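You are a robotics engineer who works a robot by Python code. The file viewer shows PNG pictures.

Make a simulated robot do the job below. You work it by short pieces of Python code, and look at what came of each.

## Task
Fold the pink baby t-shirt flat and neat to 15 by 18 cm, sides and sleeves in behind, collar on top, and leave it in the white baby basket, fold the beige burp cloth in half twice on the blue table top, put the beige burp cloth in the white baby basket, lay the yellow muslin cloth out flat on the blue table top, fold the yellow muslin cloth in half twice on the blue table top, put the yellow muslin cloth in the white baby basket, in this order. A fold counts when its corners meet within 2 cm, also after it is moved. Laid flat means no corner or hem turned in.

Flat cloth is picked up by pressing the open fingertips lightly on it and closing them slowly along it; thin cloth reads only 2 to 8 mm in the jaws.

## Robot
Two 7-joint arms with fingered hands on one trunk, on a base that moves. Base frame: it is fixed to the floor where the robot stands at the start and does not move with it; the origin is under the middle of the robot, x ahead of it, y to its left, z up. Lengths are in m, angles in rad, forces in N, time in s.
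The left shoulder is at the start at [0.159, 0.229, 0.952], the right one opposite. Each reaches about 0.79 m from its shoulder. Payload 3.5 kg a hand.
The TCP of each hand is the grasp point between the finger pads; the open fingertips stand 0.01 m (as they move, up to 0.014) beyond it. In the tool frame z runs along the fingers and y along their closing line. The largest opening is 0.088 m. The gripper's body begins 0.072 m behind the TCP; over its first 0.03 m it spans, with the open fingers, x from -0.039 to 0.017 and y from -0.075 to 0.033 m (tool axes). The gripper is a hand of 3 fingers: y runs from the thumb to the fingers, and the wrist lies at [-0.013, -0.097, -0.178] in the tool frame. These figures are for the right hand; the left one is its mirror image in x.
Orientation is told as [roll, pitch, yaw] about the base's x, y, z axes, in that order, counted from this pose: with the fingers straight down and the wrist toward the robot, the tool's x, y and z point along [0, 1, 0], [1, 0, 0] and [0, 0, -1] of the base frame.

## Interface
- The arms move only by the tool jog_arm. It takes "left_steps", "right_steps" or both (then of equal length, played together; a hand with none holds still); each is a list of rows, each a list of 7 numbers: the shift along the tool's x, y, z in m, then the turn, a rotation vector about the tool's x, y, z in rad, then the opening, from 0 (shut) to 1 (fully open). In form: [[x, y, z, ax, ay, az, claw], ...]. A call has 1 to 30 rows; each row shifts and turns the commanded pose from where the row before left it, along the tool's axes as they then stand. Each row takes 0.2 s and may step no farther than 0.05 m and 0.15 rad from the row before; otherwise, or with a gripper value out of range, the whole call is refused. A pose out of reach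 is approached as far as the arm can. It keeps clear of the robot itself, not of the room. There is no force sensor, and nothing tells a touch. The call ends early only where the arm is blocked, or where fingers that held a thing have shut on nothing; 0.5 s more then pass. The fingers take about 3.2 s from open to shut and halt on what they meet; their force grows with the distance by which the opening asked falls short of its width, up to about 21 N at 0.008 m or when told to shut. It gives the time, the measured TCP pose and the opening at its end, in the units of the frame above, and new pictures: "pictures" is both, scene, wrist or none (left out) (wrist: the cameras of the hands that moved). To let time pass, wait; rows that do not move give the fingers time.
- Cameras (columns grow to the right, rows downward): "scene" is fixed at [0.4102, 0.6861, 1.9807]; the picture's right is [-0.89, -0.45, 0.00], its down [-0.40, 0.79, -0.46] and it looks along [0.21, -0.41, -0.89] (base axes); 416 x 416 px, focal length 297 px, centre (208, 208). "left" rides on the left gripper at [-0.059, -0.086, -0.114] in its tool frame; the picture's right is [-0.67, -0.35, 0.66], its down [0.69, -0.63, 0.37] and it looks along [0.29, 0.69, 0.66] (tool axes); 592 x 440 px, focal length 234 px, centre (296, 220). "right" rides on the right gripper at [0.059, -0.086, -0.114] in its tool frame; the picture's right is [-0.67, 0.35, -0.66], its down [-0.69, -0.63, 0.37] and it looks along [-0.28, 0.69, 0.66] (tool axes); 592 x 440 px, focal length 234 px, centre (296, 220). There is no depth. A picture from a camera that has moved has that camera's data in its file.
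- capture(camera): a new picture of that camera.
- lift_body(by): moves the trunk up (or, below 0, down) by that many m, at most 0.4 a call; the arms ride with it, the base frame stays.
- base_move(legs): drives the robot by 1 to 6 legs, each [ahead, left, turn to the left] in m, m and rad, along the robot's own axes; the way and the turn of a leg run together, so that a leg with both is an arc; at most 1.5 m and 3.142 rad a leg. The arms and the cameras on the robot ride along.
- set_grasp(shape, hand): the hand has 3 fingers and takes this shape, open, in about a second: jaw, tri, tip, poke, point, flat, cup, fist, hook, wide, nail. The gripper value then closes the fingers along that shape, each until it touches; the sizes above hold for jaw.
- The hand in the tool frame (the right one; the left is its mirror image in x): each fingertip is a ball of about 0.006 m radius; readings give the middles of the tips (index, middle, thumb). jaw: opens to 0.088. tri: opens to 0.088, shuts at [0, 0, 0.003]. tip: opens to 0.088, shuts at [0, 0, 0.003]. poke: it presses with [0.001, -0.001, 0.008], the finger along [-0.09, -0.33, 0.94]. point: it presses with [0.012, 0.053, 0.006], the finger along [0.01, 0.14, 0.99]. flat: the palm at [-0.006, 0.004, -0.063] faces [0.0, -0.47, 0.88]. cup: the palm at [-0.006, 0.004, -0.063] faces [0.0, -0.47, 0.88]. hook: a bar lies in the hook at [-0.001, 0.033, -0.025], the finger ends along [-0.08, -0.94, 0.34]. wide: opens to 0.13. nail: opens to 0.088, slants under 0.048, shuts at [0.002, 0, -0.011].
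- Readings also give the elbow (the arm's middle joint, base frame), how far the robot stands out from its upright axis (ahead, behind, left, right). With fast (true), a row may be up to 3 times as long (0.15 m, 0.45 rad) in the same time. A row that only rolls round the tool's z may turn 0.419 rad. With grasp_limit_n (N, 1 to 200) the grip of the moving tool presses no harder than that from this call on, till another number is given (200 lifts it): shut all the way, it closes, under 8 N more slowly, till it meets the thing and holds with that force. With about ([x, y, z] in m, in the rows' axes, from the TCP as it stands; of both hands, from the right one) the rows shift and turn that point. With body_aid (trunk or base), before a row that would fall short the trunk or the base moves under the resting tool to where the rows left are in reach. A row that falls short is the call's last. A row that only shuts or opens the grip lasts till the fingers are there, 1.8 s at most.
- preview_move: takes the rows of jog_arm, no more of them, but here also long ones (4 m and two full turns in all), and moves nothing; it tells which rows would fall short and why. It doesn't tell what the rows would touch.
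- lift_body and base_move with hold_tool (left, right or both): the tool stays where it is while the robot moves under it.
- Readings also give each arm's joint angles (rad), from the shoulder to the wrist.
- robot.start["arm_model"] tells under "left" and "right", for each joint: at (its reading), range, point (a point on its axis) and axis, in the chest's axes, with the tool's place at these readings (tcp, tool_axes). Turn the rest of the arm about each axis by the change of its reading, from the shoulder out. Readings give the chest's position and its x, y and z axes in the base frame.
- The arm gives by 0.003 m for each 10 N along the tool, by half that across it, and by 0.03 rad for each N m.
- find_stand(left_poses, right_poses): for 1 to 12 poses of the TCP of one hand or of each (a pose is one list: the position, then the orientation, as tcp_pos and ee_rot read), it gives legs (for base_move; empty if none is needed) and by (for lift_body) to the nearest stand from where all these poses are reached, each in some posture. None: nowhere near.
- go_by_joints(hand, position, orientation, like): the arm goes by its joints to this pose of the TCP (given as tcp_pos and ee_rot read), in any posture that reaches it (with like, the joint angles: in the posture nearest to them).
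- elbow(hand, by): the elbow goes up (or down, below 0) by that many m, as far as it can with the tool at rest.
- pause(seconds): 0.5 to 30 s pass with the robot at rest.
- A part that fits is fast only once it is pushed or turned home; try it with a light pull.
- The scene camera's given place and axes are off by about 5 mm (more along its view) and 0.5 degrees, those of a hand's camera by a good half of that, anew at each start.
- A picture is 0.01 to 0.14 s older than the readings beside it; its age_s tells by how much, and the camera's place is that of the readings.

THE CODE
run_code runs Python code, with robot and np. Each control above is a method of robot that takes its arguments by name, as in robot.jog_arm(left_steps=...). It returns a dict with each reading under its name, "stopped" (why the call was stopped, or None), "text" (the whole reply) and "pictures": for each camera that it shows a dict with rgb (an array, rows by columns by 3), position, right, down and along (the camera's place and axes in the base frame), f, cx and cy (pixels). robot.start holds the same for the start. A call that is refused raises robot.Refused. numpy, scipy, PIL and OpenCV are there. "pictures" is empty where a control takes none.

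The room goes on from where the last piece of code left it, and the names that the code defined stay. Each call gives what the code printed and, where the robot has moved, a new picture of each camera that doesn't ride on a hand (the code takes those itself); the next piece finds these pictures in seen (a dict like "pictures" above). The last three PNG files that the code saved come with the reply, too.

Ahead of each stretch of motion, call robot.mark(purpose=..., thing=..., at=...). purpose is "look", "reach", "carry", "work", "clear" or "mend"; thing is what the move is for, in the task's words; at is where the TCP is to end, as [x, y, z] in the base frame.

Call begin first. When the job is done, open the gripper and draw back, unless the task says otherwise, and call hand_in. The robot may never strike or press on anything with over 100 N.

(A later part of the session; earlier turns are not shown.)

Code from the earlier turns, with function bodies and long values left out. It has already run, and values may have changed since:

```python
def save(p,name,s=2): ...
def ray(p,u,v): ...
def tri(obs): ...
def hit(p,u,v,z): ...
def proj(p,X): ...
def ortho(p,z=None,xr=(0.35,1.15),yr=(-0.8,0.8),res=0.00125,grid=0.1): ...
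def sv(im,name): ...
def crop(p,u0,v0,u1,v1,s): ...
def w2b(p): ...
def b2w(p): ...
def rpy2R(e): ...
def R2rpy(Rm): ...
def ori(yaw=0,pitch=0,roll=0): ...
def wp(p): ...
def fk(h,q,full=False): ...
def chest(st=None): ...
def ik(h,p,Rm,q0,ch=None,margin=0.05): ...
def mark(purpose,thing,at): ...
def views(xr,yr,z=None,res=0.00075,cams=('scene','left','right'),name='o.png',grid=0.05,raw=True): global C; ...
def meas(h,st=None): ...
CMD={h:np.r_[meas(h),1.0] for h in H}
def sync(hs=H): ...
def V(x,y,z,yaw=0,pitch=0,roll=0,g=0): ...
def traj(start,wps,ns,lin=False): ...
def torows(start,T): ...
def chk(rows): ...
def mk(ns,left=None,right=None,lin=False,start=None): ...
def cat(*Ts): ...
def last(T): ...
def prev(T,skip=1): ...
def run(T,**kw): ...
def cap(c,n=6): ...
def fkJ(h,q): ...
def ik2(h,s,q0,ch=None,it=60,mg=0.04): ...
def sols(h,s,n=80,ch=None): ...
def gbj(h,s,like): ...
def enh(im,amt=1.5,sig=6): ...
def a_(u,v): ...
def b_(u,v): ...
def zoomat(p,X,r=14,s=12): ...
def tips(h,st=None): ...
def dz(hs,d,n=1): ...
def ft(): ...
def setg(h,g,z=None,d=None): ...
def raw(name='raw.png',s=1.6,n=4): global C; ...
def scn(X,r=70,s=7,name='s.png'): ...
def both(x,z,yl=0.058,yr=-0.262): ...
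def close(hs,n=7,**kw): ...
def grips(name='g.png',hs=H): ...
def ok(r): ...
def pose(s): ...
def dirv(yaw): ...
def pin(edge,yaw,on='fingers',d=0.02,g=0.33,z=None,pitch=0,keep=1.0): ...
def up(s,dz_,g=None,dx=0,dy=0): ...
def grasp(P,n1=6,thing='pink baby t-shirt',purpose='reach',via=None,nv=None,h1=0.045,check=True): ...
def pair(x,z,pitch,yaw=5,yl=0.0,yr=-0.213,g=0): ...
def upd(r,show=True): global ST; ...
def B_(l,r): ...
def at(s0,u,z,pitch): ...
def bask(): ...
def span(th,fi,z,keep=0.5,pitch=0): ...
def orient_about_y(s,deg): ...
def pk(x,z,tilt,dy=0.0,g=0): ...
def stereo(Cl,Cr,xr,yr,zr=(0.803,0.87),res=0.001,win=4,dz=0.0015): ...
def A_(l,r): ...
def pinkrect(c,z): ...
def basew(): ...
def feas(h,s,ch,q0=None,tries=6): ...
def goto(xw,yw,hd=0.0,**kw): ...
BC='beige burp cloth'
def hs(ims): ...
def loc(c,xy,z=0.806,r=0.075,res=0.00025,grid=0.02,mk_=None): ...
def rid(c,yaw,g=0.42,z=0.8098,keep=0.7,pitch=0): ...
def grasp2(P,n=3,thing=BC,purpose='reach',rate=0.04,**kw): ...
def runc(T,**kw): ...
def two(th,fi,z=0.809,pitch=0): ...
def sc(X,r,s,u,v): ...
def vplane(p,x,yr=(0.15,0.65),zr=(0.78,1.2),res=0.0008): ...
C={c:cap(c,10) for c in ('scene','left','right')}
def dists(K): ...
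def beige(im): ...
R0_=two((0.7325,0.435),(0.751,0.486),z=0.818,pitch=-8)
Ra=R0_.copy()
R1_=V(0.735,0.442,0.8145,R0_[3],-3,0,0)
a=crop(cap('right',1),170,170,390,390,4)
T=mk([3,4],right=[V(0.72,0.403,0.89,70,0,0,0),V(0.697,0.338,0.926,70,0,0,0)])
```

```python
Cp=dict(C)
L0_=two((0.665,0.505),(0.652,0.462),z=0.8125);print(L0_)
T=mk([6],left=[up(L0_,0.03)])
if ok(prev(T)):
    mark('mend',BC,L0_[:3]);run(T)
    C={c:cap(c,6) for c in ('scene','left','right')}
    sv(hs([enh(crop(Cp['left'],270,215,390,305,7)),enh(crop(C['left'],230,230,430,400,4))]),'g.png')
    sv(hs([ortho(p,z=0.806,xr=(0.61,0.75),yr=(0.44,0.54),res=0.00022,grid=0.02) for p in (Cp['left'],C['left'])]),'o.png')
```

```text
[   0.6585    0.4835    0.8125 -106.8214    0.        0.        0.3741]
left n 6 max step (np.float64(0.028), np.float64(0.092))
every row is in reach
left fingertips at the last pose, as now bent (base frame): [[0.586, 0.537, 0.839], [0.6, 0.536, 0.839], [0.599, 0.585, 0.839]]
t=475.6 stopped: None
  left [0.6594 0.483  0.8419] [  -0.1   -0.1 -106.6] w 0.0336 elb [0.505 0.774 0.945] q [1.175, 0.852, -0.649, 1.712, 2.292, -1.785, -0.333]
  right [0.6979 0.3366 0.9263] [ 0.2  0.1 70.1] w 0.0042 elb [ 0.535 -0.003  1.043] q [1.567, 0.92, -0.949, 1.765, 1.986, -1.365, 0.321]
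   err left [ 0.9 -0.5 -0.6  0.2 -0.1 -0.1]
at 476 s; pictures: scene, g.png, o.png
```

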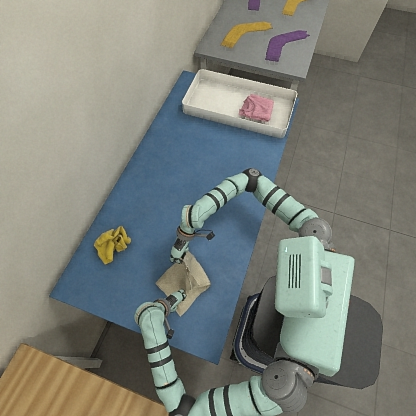

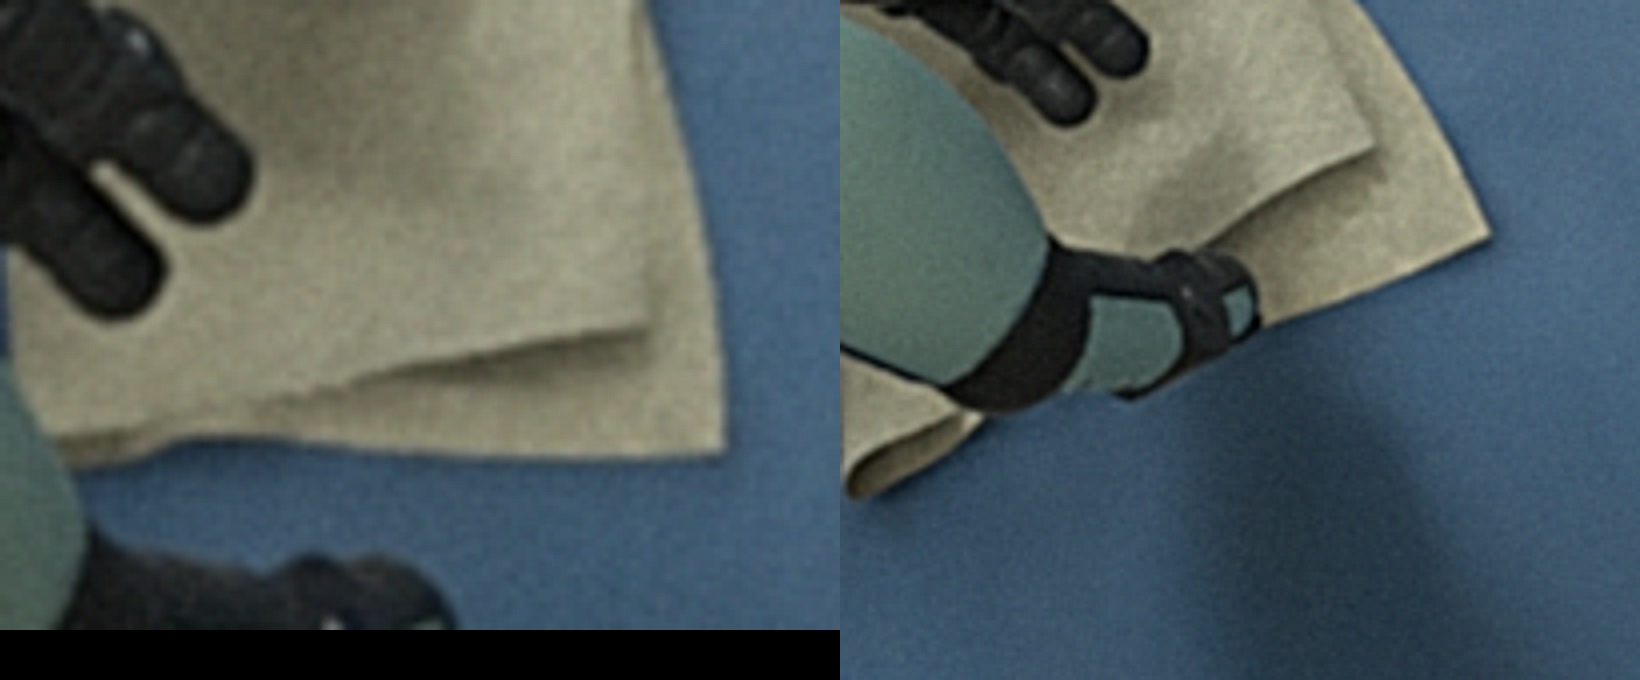

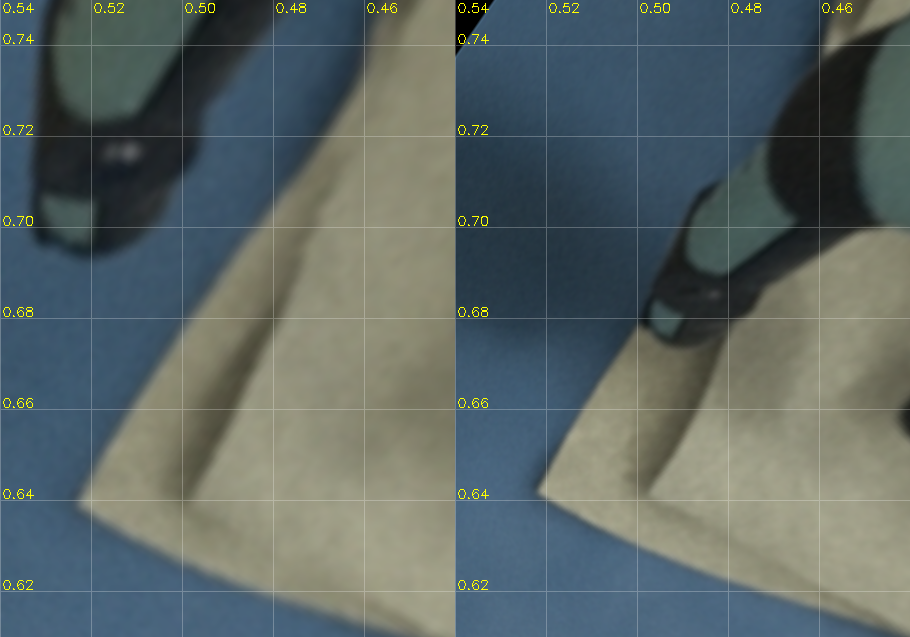

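```python
print(CMD)
print(ft())
raw()
```

```text
{'left': array([   0.6585,    0.4835,    0.8425, -106.8214,    0.    ,    0.    ,    0.3741]), 'right': array([ 0.697,  0.338,  0.926, 70.   ,  0.   ,  0.   ,  0.   ])}
   left [-0.0048  0.0216  0.0032  0.0086  0.0234  0.0029 -0.0002 -0.0236  0.0027] tipz [0.8388 0.839  0.8392]
   right [ 0.0103  0.0064  0.003  -0.0086  0.0081  0.0028  0.0038 -0.003   0.    ] tipz [0.9233 0.9234 0.9263]
None
at 476 s; pictures: raw.png
```

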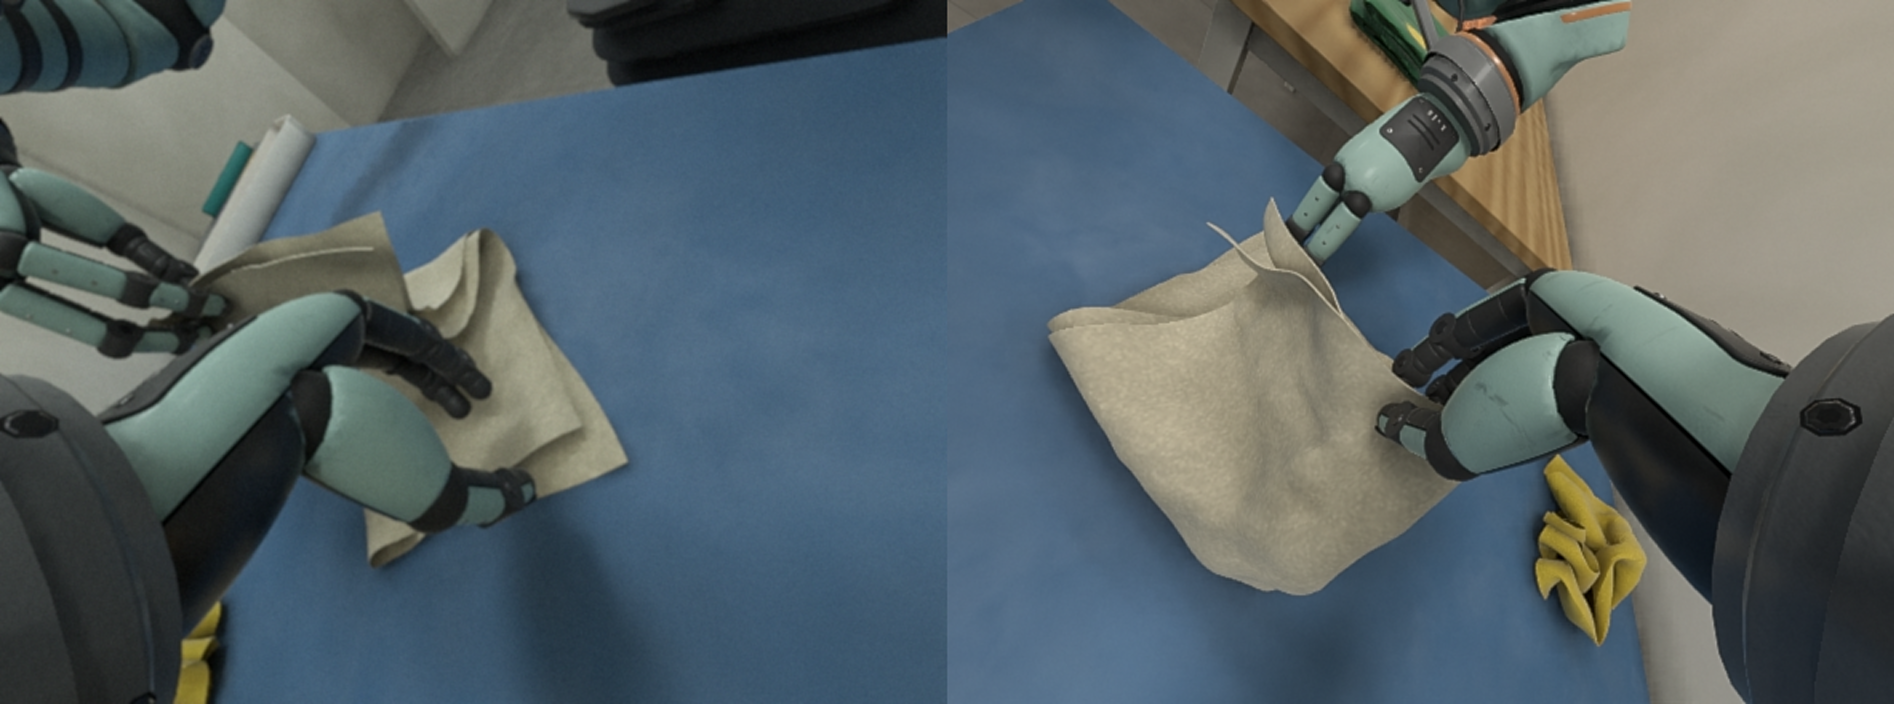

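```python
sv(np.hstack([enh(loc('left',(0.65,0.45),r=0.1,res=0.00025,mk_=[(0.665,0.505),(0.652,0.462)])),loc('scene',(0.65,0.45),r=0.1,res=0.00025)]),'o.png')
sv(enh(crop(C['left'],200,120,410,370,5)),'c.png')
```

```text
at 476 s; pictures: o.png, c.png
```

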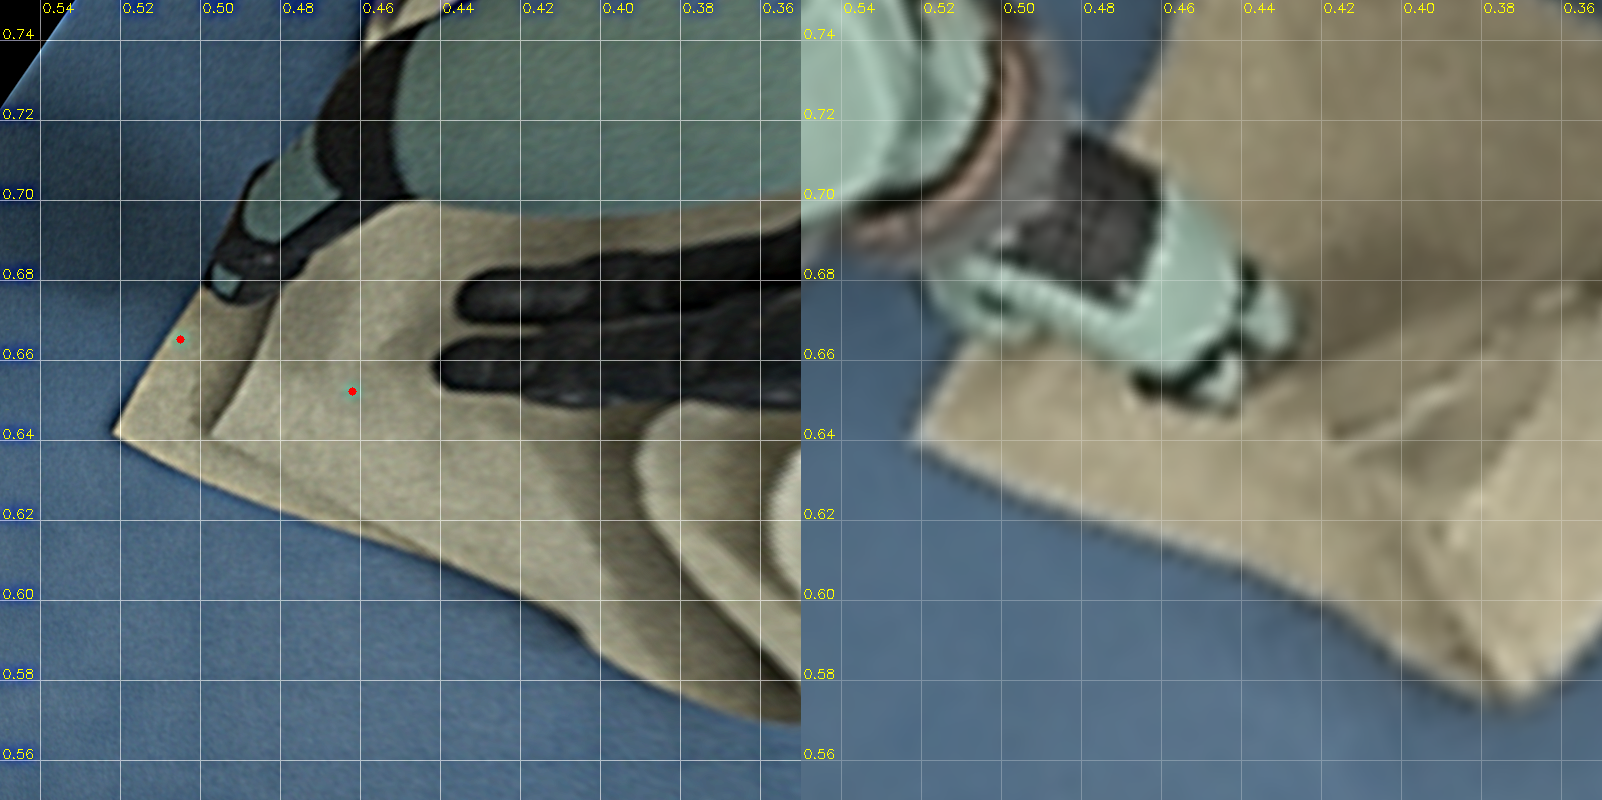

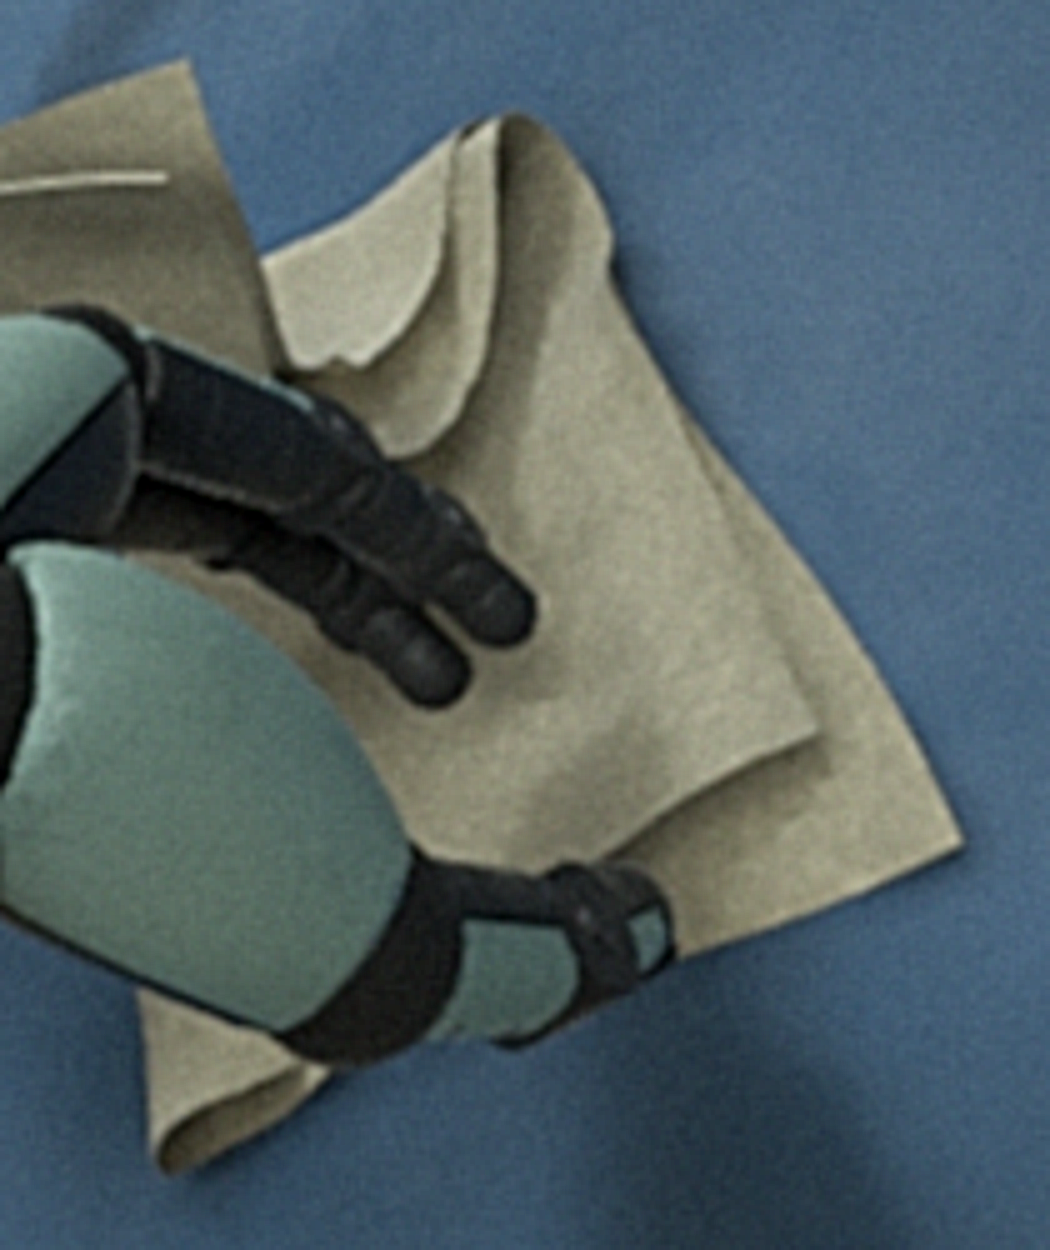

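```python
L0_=two((0.665,0.505),(0.652,0.462),z=0.8125)
print(L0_)
mark('mend',BC,L0_[:3])
T=mk([3],left=[L0_]);r=run(T)
ft();raw()
sv(enh(crop(C['left'],220,170,420,370,5)),'c.png')
```

```text
[   0.6585    0.4835    0.8125 -106.8214    0.        0.        0.3741]
t=476.5 stopped: None
  left [0.6594 0.4833 0.8119] [  -0.1   -0.1 -106.6] w 0.0336 elb [0.498 0.772 0.927] q [1.119, 0.824, -0.653, 1.695, 2.229, -1.758, -0.389]
  right [0.6979 0.3367 0.9263] [ 0.2  0.1 70.1] w 0.0042 elb [ 0.535 -0.003  1.043] q [1.567, 0.92, -0.949, 1.765, 1.986, -1.365, 0.321]
   err left [ 0.9 -0.2 -0.6  0.2 -0.1 -0.1]
   left [-0.0048  0.0216  0.0032  0.0086  0.0234  0.0029 -0.0002 -0.0236  0.0027] tipz [0.8088 0.809  0.8092]
   right [ 0.0103  0.0064  0.003  -0.0086  0.0081  0.0028  0.0038 -0.003   0.    ] tipz [0.9233 0.9234 0.9263]
at 477 s; pictures: scene, raw.png, c.png
```

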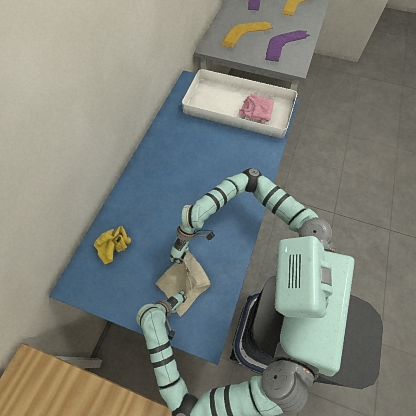

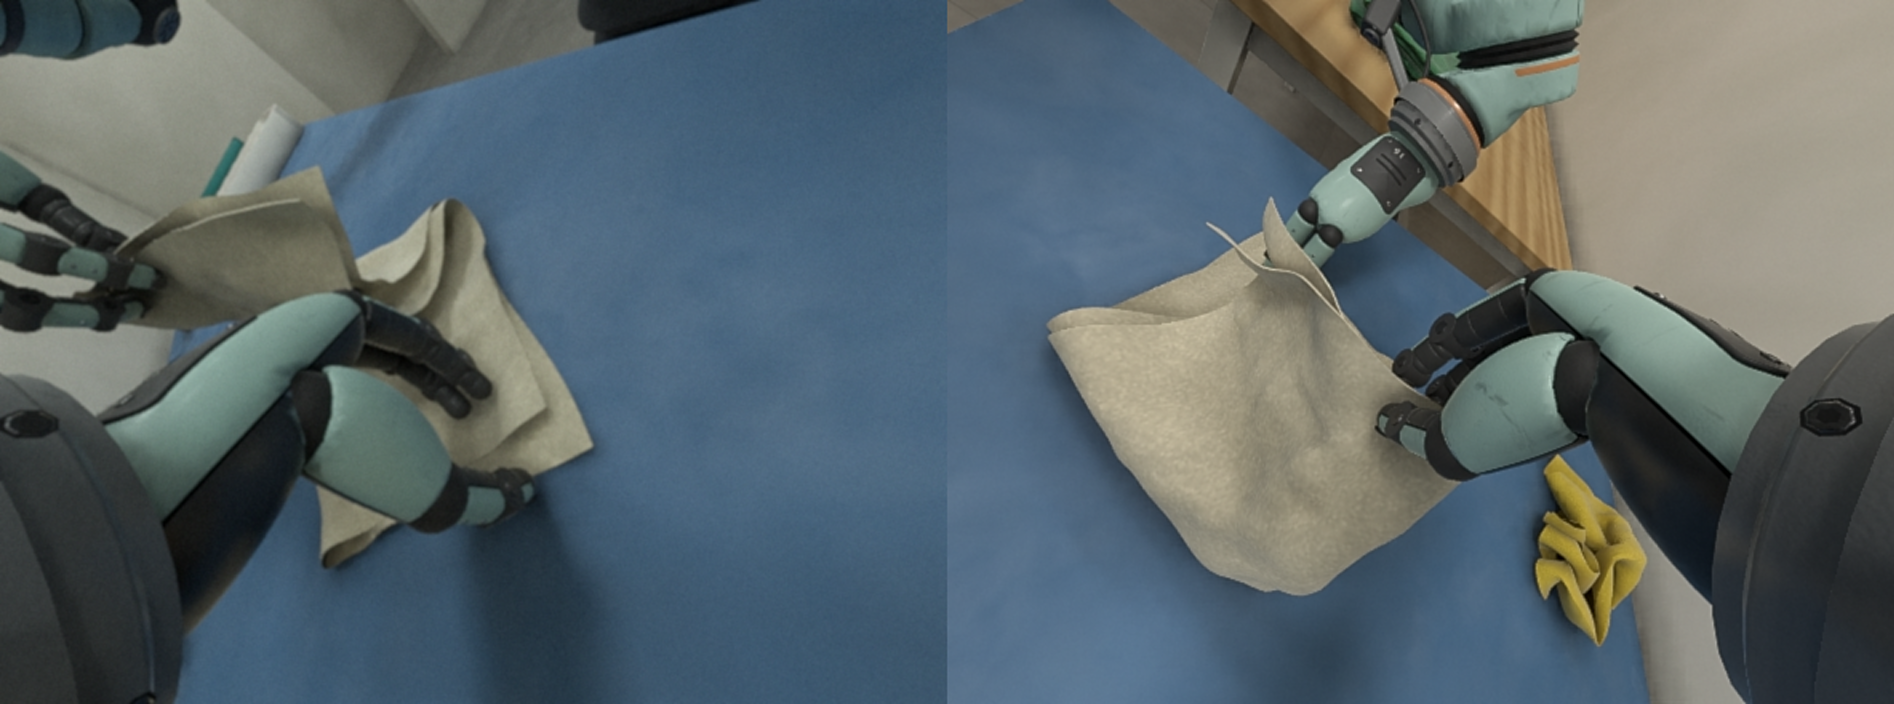

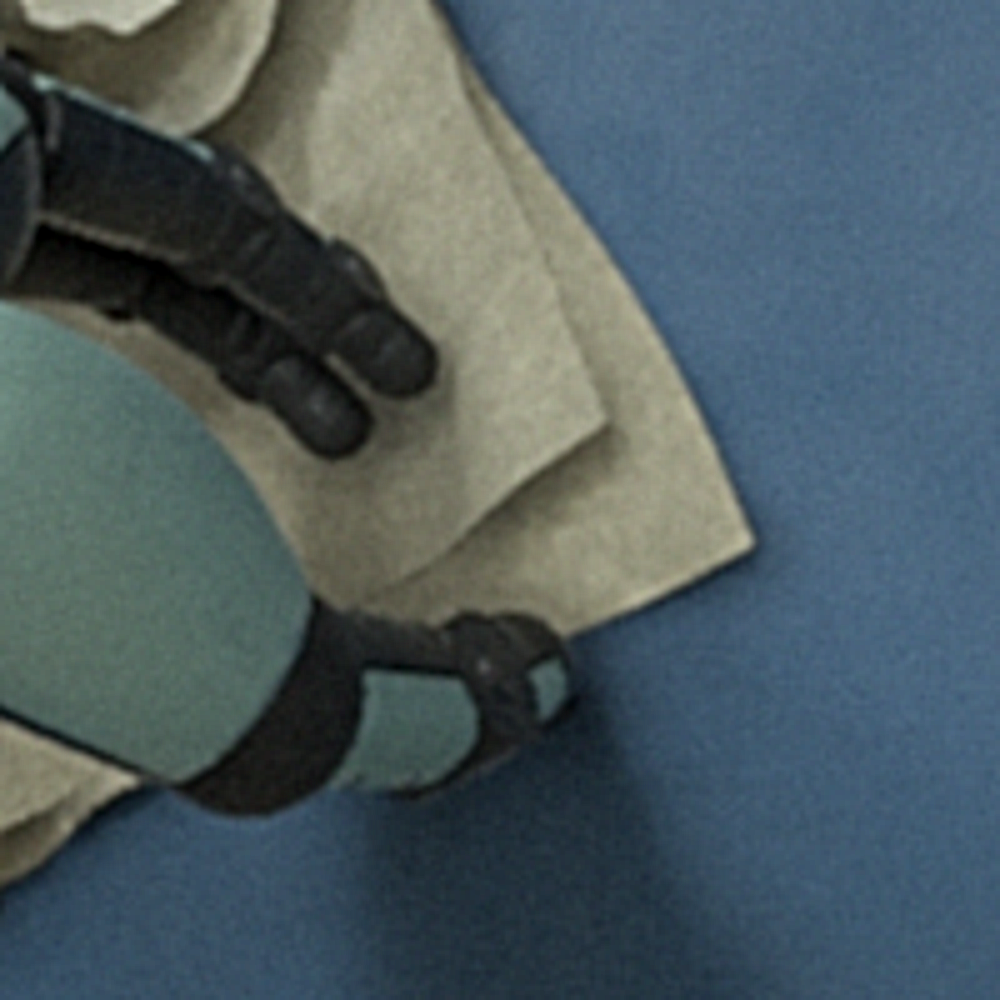

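```python
p1=dict(C['left']);p0=dict(p1);p0['position']=p1['position']+np.array([0,0,0.03])
print('C',tri([(p0,200+818/5,120+735/5),(p1,220+607/5,170+425/5)]))
print('A',tri([(p0,200+962/5,120+846/5),(p1,220+754/5,170+543/5)]))
sv(enh(loc('left',(0.65,0.48),r=0.06,res=0.00015,grid=0.01)),'o.png')
```

```text
C (array([0.6419, 0.4971, 0.8045]), [0.0002, 0.0002])
A (array([0.6417, 0.5231, 0.8085]), [0.0002, 0.0002])
at 477 s; pictures: o.png
```

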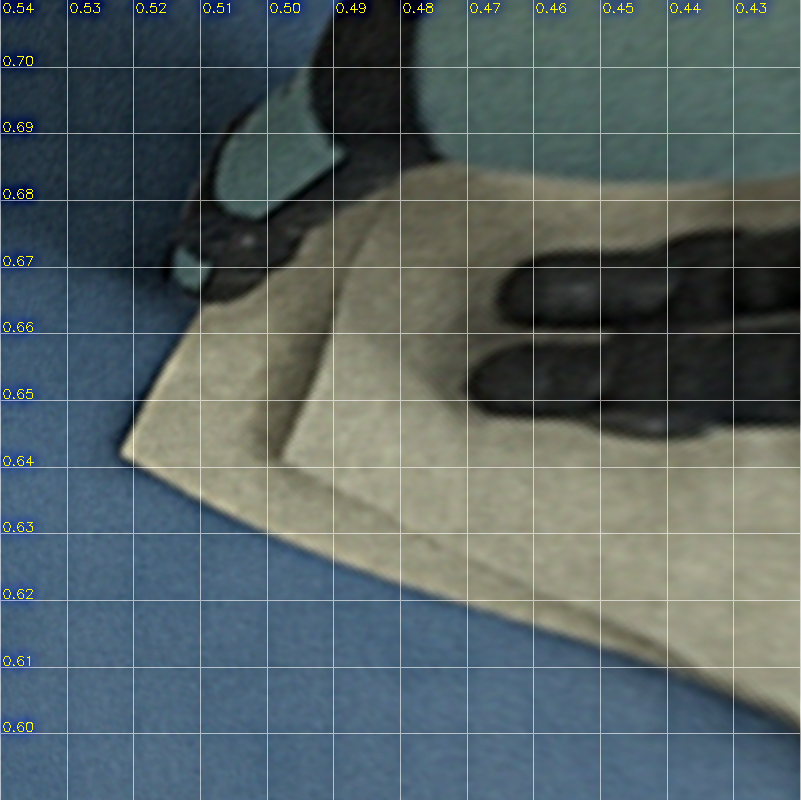

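```python
def shut(s,g1=0.0,keep='fingers',dz=0.0):
    s=s.copy();d=dirv(s[3])*0.044*(s[6]-g1)*(1 if keep=='fingers' else -1)
    return V(s[0]+d[0],s[1]+d[1],s[2]+dz,s[3],s[4],s[5],g1)
L1_=shut(L0_,0.12)
print(L1_)
T=mk([6],left=[L1_],lin=True);r=runc(T)
ft();raw()
sv(enh(crop(C['left'],220,170,420,370,5)),'c.png')
```

```text
[   0.6553    0.4728    0.8125 -106.8214    0.        0.        0.12  ]
t=478.2 stopped: None
  left [0.6561 0.4721 0.8112] [  -0.1   -0.1 -106.6] w 0.012 elb [0.501 0.765 0.926] q [1.126, 0.803, -0.667, 1.705, 2.206, -1.744, -0.368]
  right [0.6979 0.3366 0.9263] [ 0.2  0.1 70.1] w 0.0042 elb [ 0.535 -0.003  1.043] q [1.567, 0.92, -0.949, 1.765, 1.986, -1.365, 0.321]
   err left [ 0.8 -0.7 -1.3  0.2 -0.1 -0.1]
   left [-0.0042  0.0052  0.0014  0.0086  0.0105  0.0017 -0.0013 -0.0027 -0.0011] tipz [0.8098 0.8095 0.8123]
   right [ 0.0103  0.0064  0.003  -0.0086  0.0081  0.0028  0.0038 -0.003   0.    ] tipz [0.9233 0.9234 0.9263]
at 478 s; pictures: scene, raw.png, c.png
```

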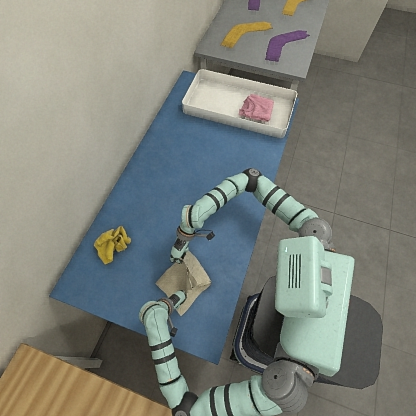

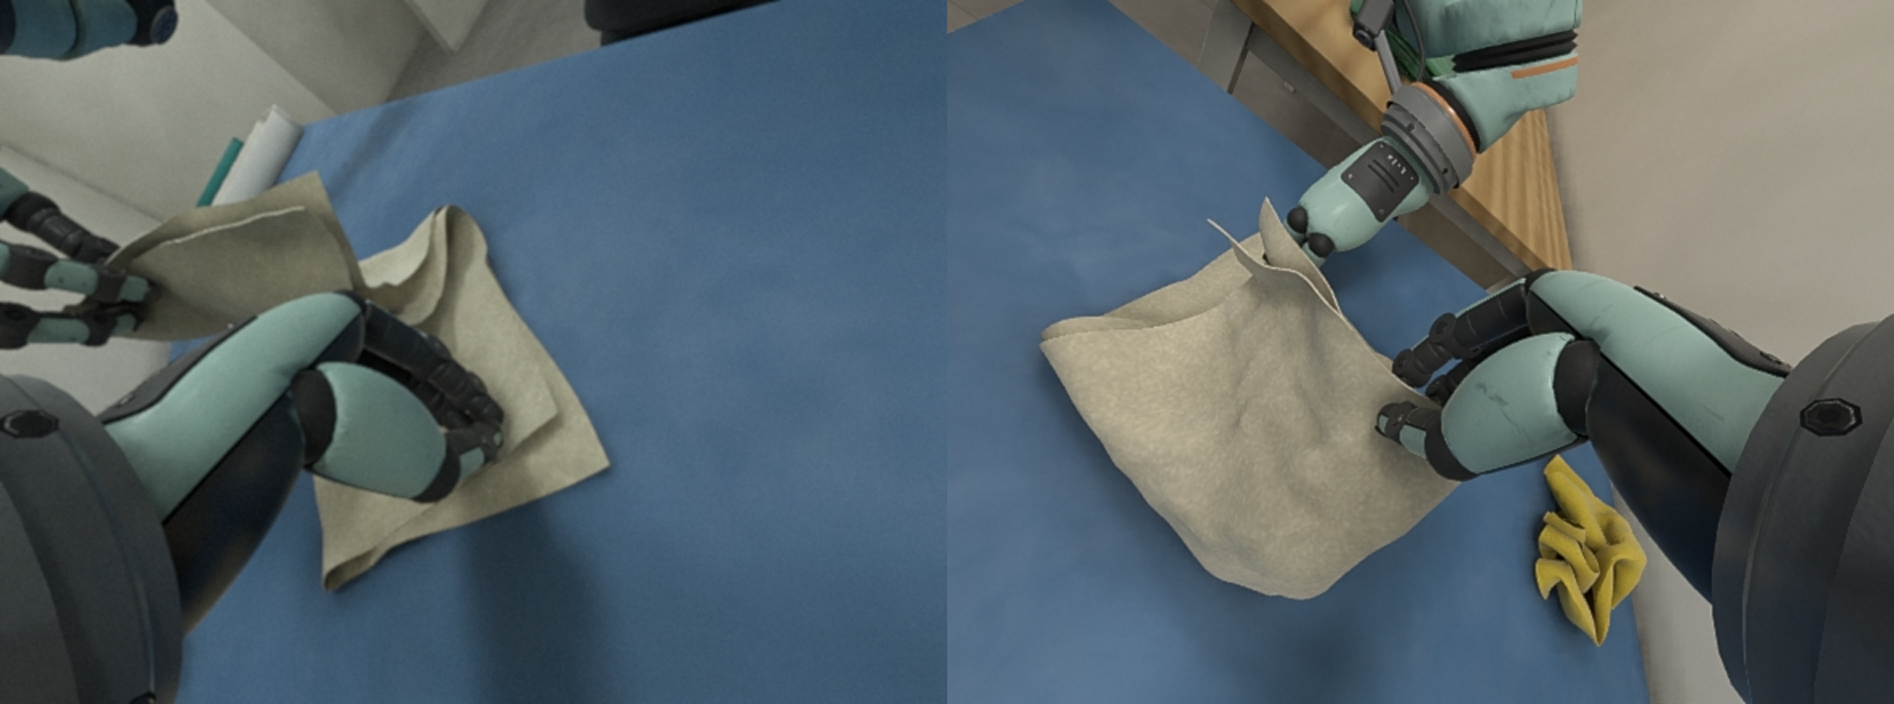

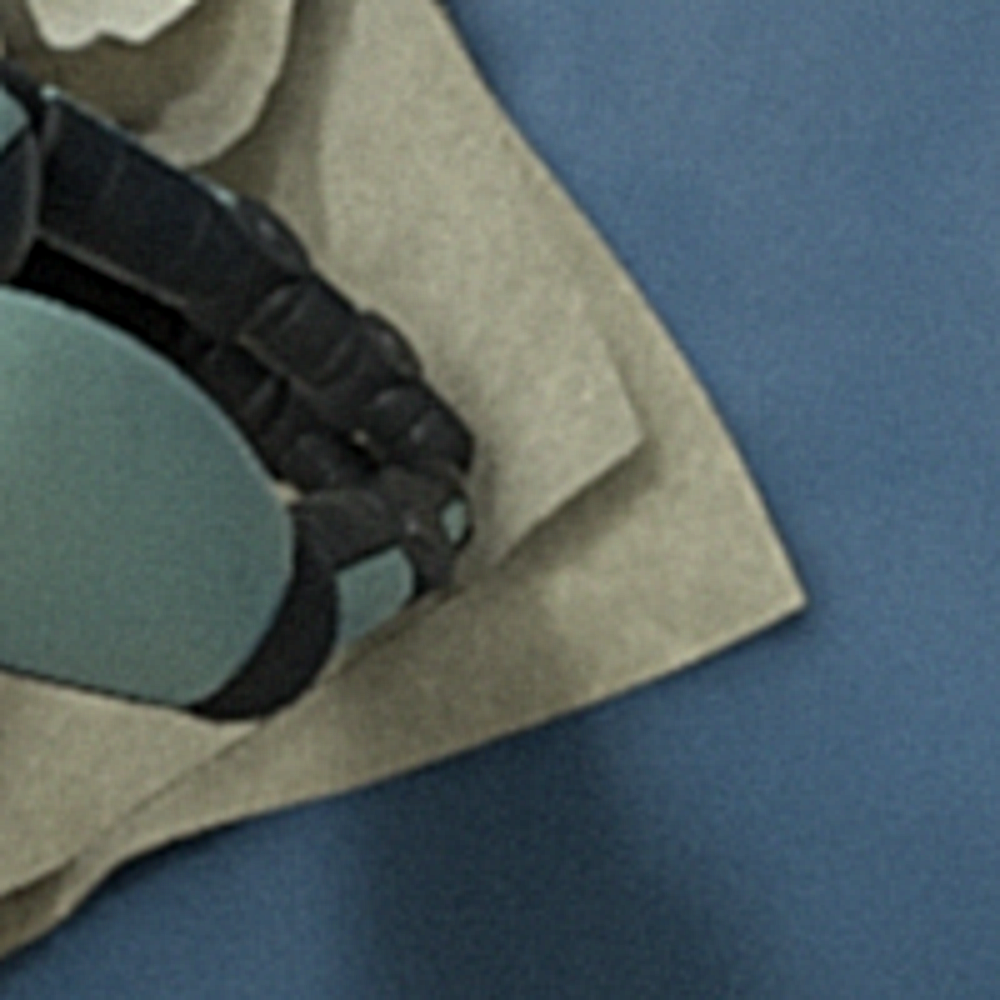

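```python
sv(enh(loc('left',(0.65,0.46),r=0.08,res=0.0002,grid=0.01)),'o.png')
print('A',hit(C['left'],220+806/5,170+603/5,0.806),'C',hit(C['left'],220+643/5,170+440/5,0.808))
print('B',tri([(C['left'],318/1.6,172/1.6),(C['right'],(1210-947)/1.6,220/1.6)]))
print('D',tri([(C['left'],303/1.6,207/1.6),(C['right'],(1267-947)/1.6,198/1.6)]))
print(tips('left'))
```

```text
A [0.6397 0.5196 0.806 ] C [0.6364 0.4945 0.808 ]
B (array([0.6061, 0.4032, 0.8959]), [0.0038, 0.0038])
D (array([0.6207, 0.432 , 0.8992]), [0.0037, 0.0037])
[[0.6506 0.4684 0.8098]
 [0.6613 0.4596 0.8095]
 [0.6556 0.4751 0.8123]]
at 478 s; pictures: o.png
```

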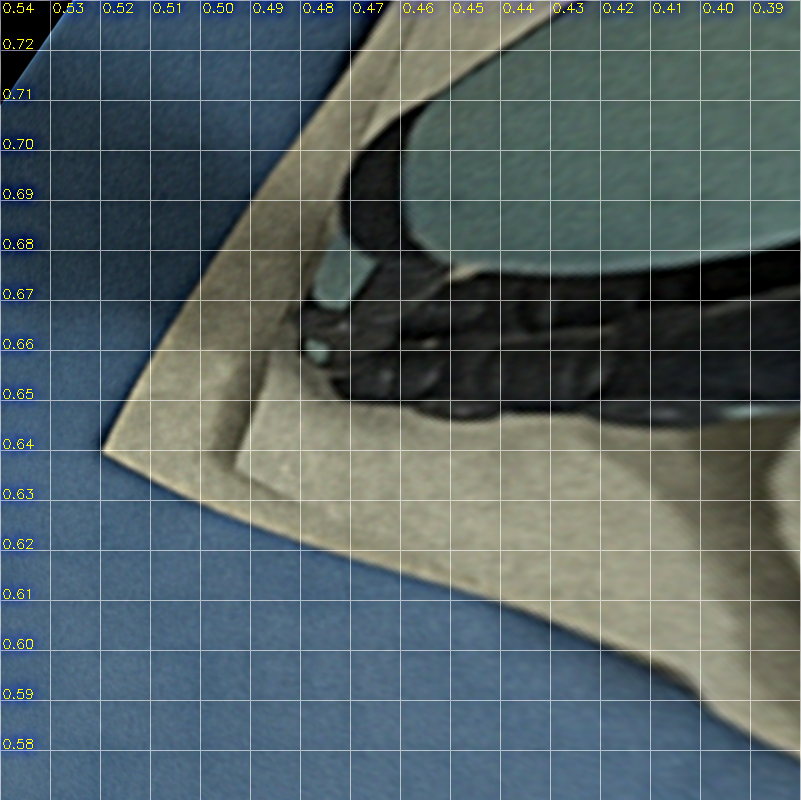

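```python
th=np.array([0.653,0.5055]);fi=th+dirv(-104)*0.046
S0=two(th,fi,z=0.8108,pitch=-3.5);print(S0)
mark('mend',BC,S0[:3])
a=up(CMD['left'],0.012,g=0.2,dy=0.003);b=up(S0,0.012)
T=mk([1,4,3],left=[a,b,S0]);r=runc(T)
ft();raw()
sv(enh(loc('left',(0.65,0.47),r=0.07,res=0.0002,grid=0.01)),'o.png');print(tips('left'))
```

```text
[   0.6474    0.4832    0.8108 -104.       -3.5       0.        0.3864]
t=480.2 stopped: None
  left [0.6481 0.4828 0.8115] [  -0.1   -3.5 -104.1] w 0.0328 elb [0.486 0.782 0.919] q [1.056, 0.845, -0.616, 1.752, 2.215, -1.689, -0.386]
  right [0.6978 0.3368 0.9264] [ 0.2  0.1 70.1] w 0.0042 elb [ 0.535 -0.003  1.044] q [1.567, 0.92, -0.949, 1.765, 1.986, -1.365, 0.319]
   err left [ 0.6 -0.4  0.7 -0.1  0.  -0.1]
   left [-0.005   0.0228  0.0028  0.0087  0.0231  0.0036  0.0009 -0.0229  0.0018] tipz [0.8101 0.8093 0.8083]
   right [ 0.0103  0.0064  0.003  -0.0086  0.0081  0.0028  0.0038 -0.003   0.    ] tipz [0.9234 0.9235 0.9264]
[[0.6376 0.4618 0.8101]
 [0.6508 0.4581 0.8093]
 [0.6545 0.5047 0.8083]]
at 480 s; pictures: scene, raw.png, o.png
```

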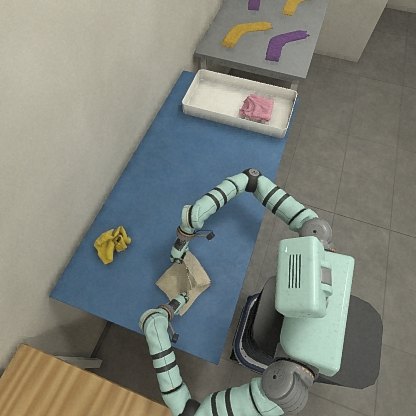

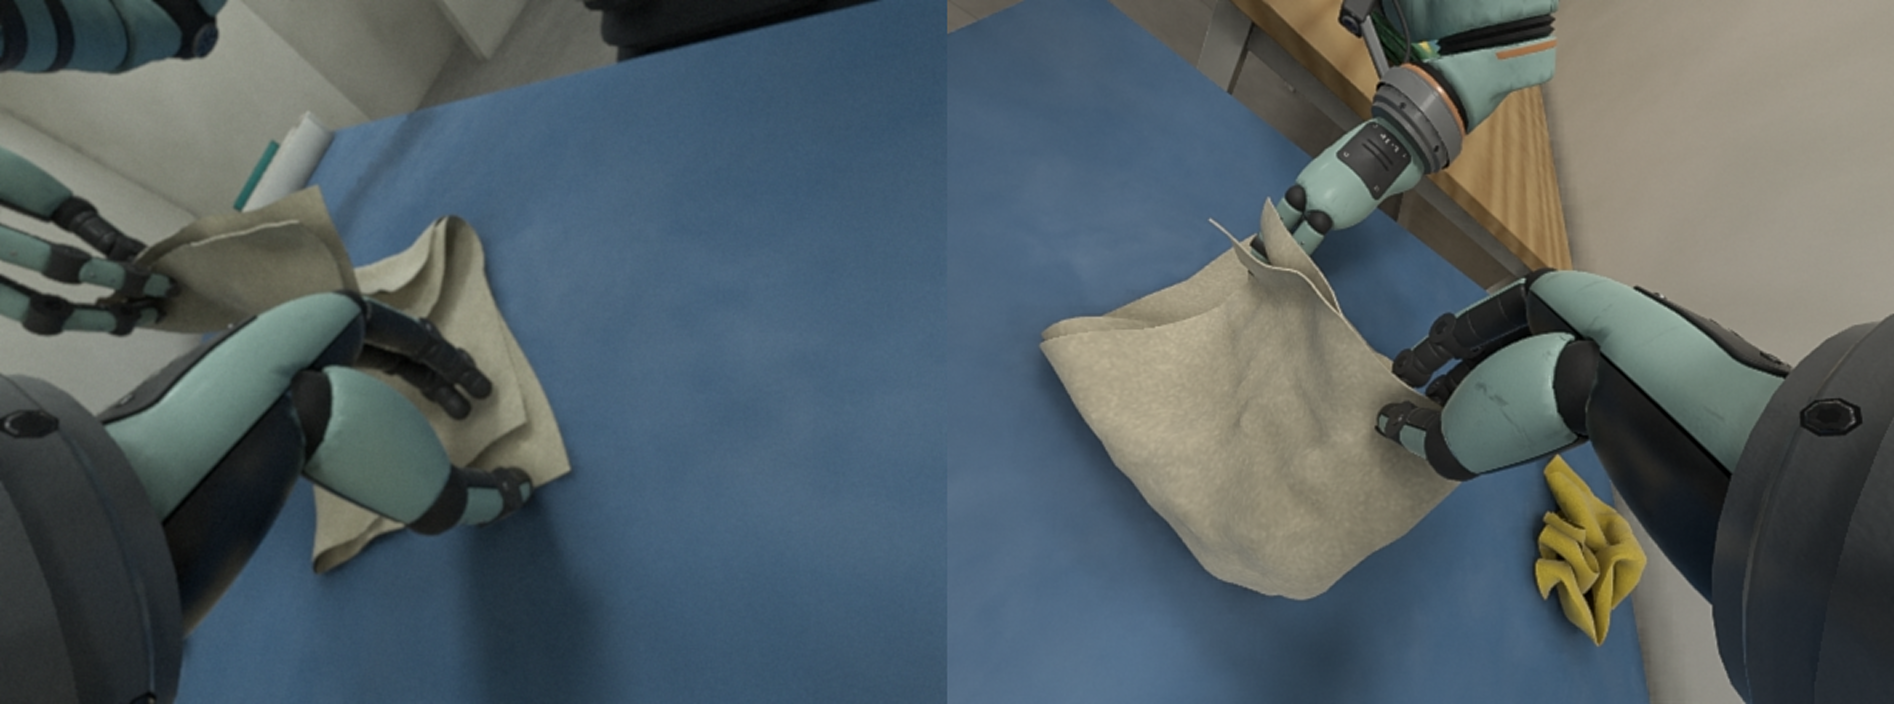

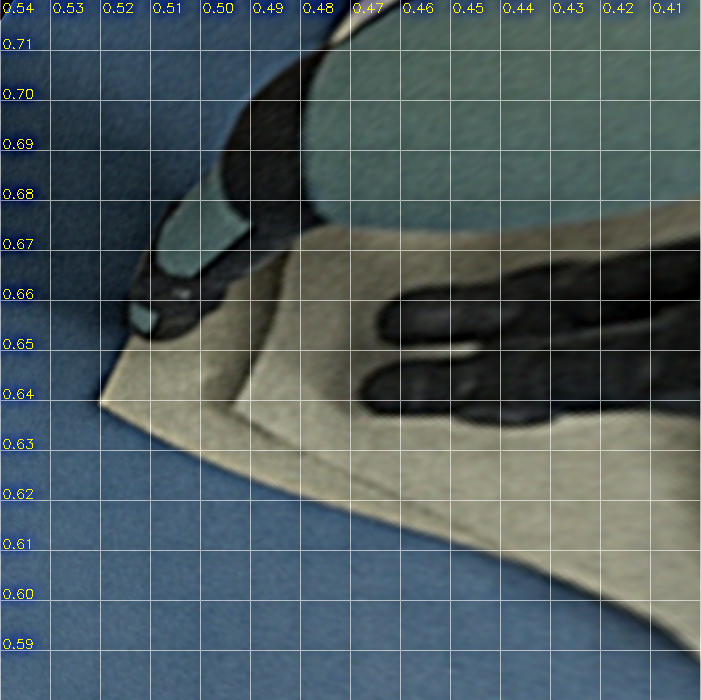

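```python
S1=shut(S0,0.26,keep='thumb',dz=-0.0003)
T=mk([5],left=[S1],lin=True);r=runc(T)
ft();raw()
sv(enh(loc('left',(0.65,0.47),r=0.07,res=0.0002,grid=0.01)),'o.png');print(tips('left'))
```

```text
t=481.5 stopped: None
  left [0.6494 0.4881 0.8097] [  -0.1   -3.4 -104.1] w 0.0183 elb [0.484 0.785 0.919] q [1.049, 0.853, -0.611, 1.747, 2.222, -1.693, -0.398]
  right [0.6978 0.3367 0.9264] [ 0.2  0.1 70.1] w 0.0042 elb [ 0.535 -0.003  1.043] q [1.567, 0.92, -0.949, 1.765, 1.986, -1.365, 0.319]
   err left [ 0.6 -0.5 -0.8 -0.1  0.1 -0.1]
   left [-0.0045  0.0118  0.0023  0.0091  0.0159  0.0018 -0.0013 -0.009   0.0011] tipz [0.8081 0.8088 0.8081]
   right [ 0.0103  0.0064  0.003  -0.0086  0.0081  0.0028  0.0038 -0.003   0.    ] tipz [0.9234 0.9235 0.9264]
[[0.6422 0.4776 0.8081]
 [0.6544 0.4704 0.8088]
 [0.6503 0.4971 0.8081]]
at 482 s; pictures: scene, raw.png, o.png
```

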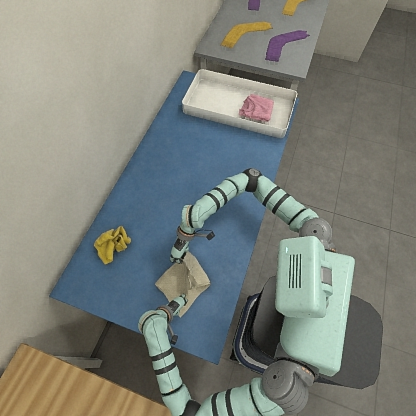

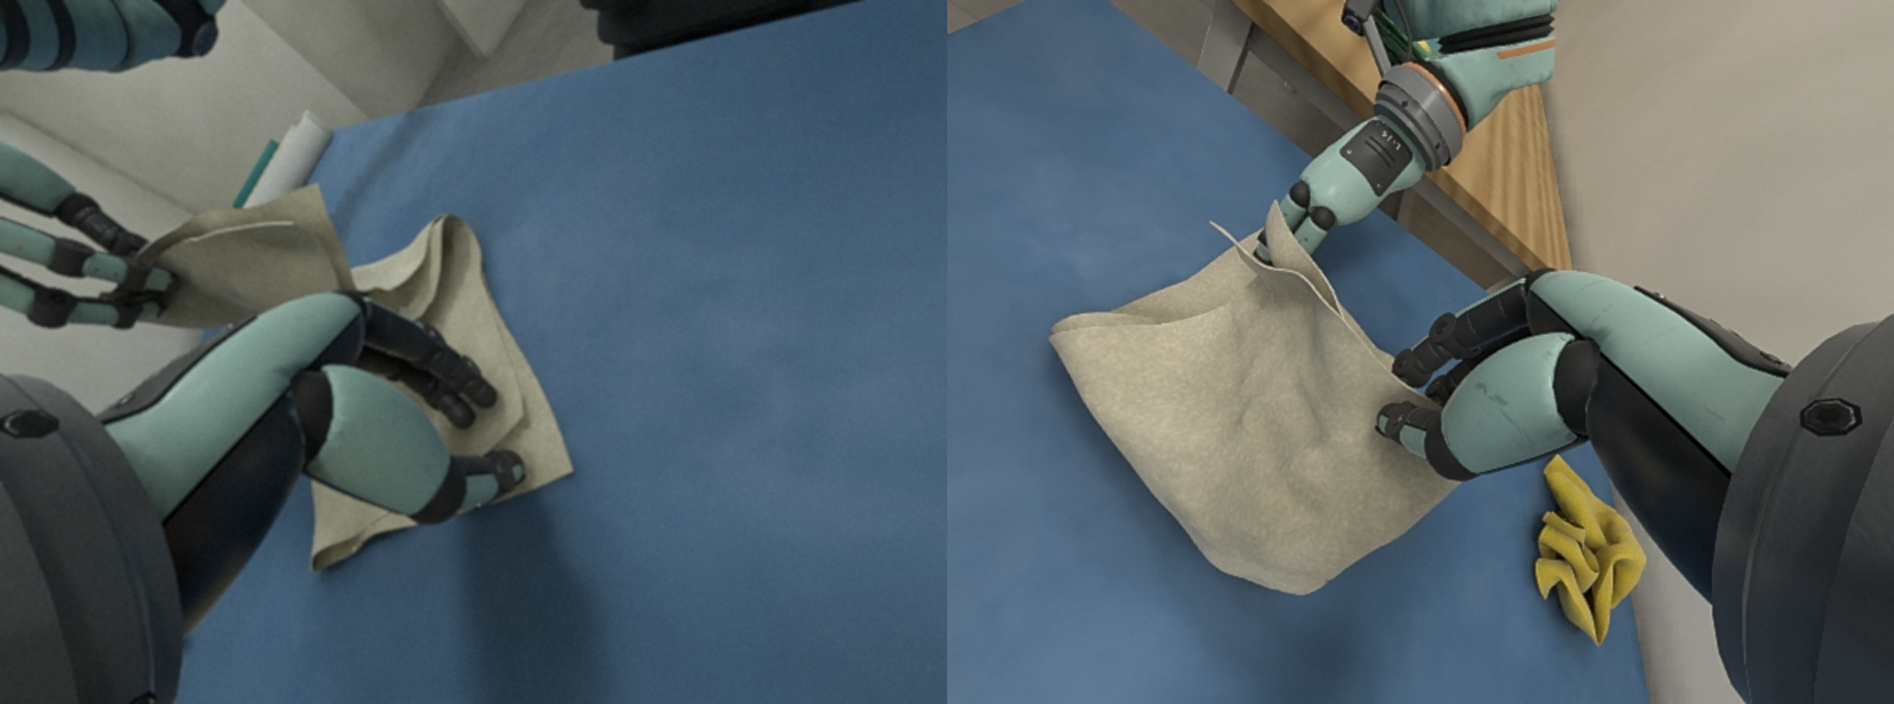

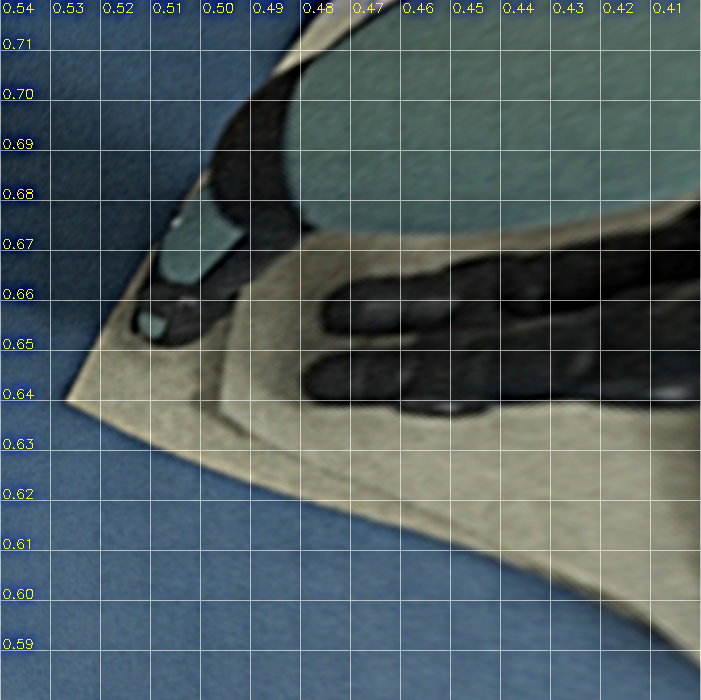

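```python
raw(n=8)
sv(enh(crop(C['left'],260,210,380,330,9),1.0,10),'c.png')
print(C['left']['position'])
```

```text
[0.6148 0.591  0.9201]
at 482 s; pictures: raw.png, c.png
```

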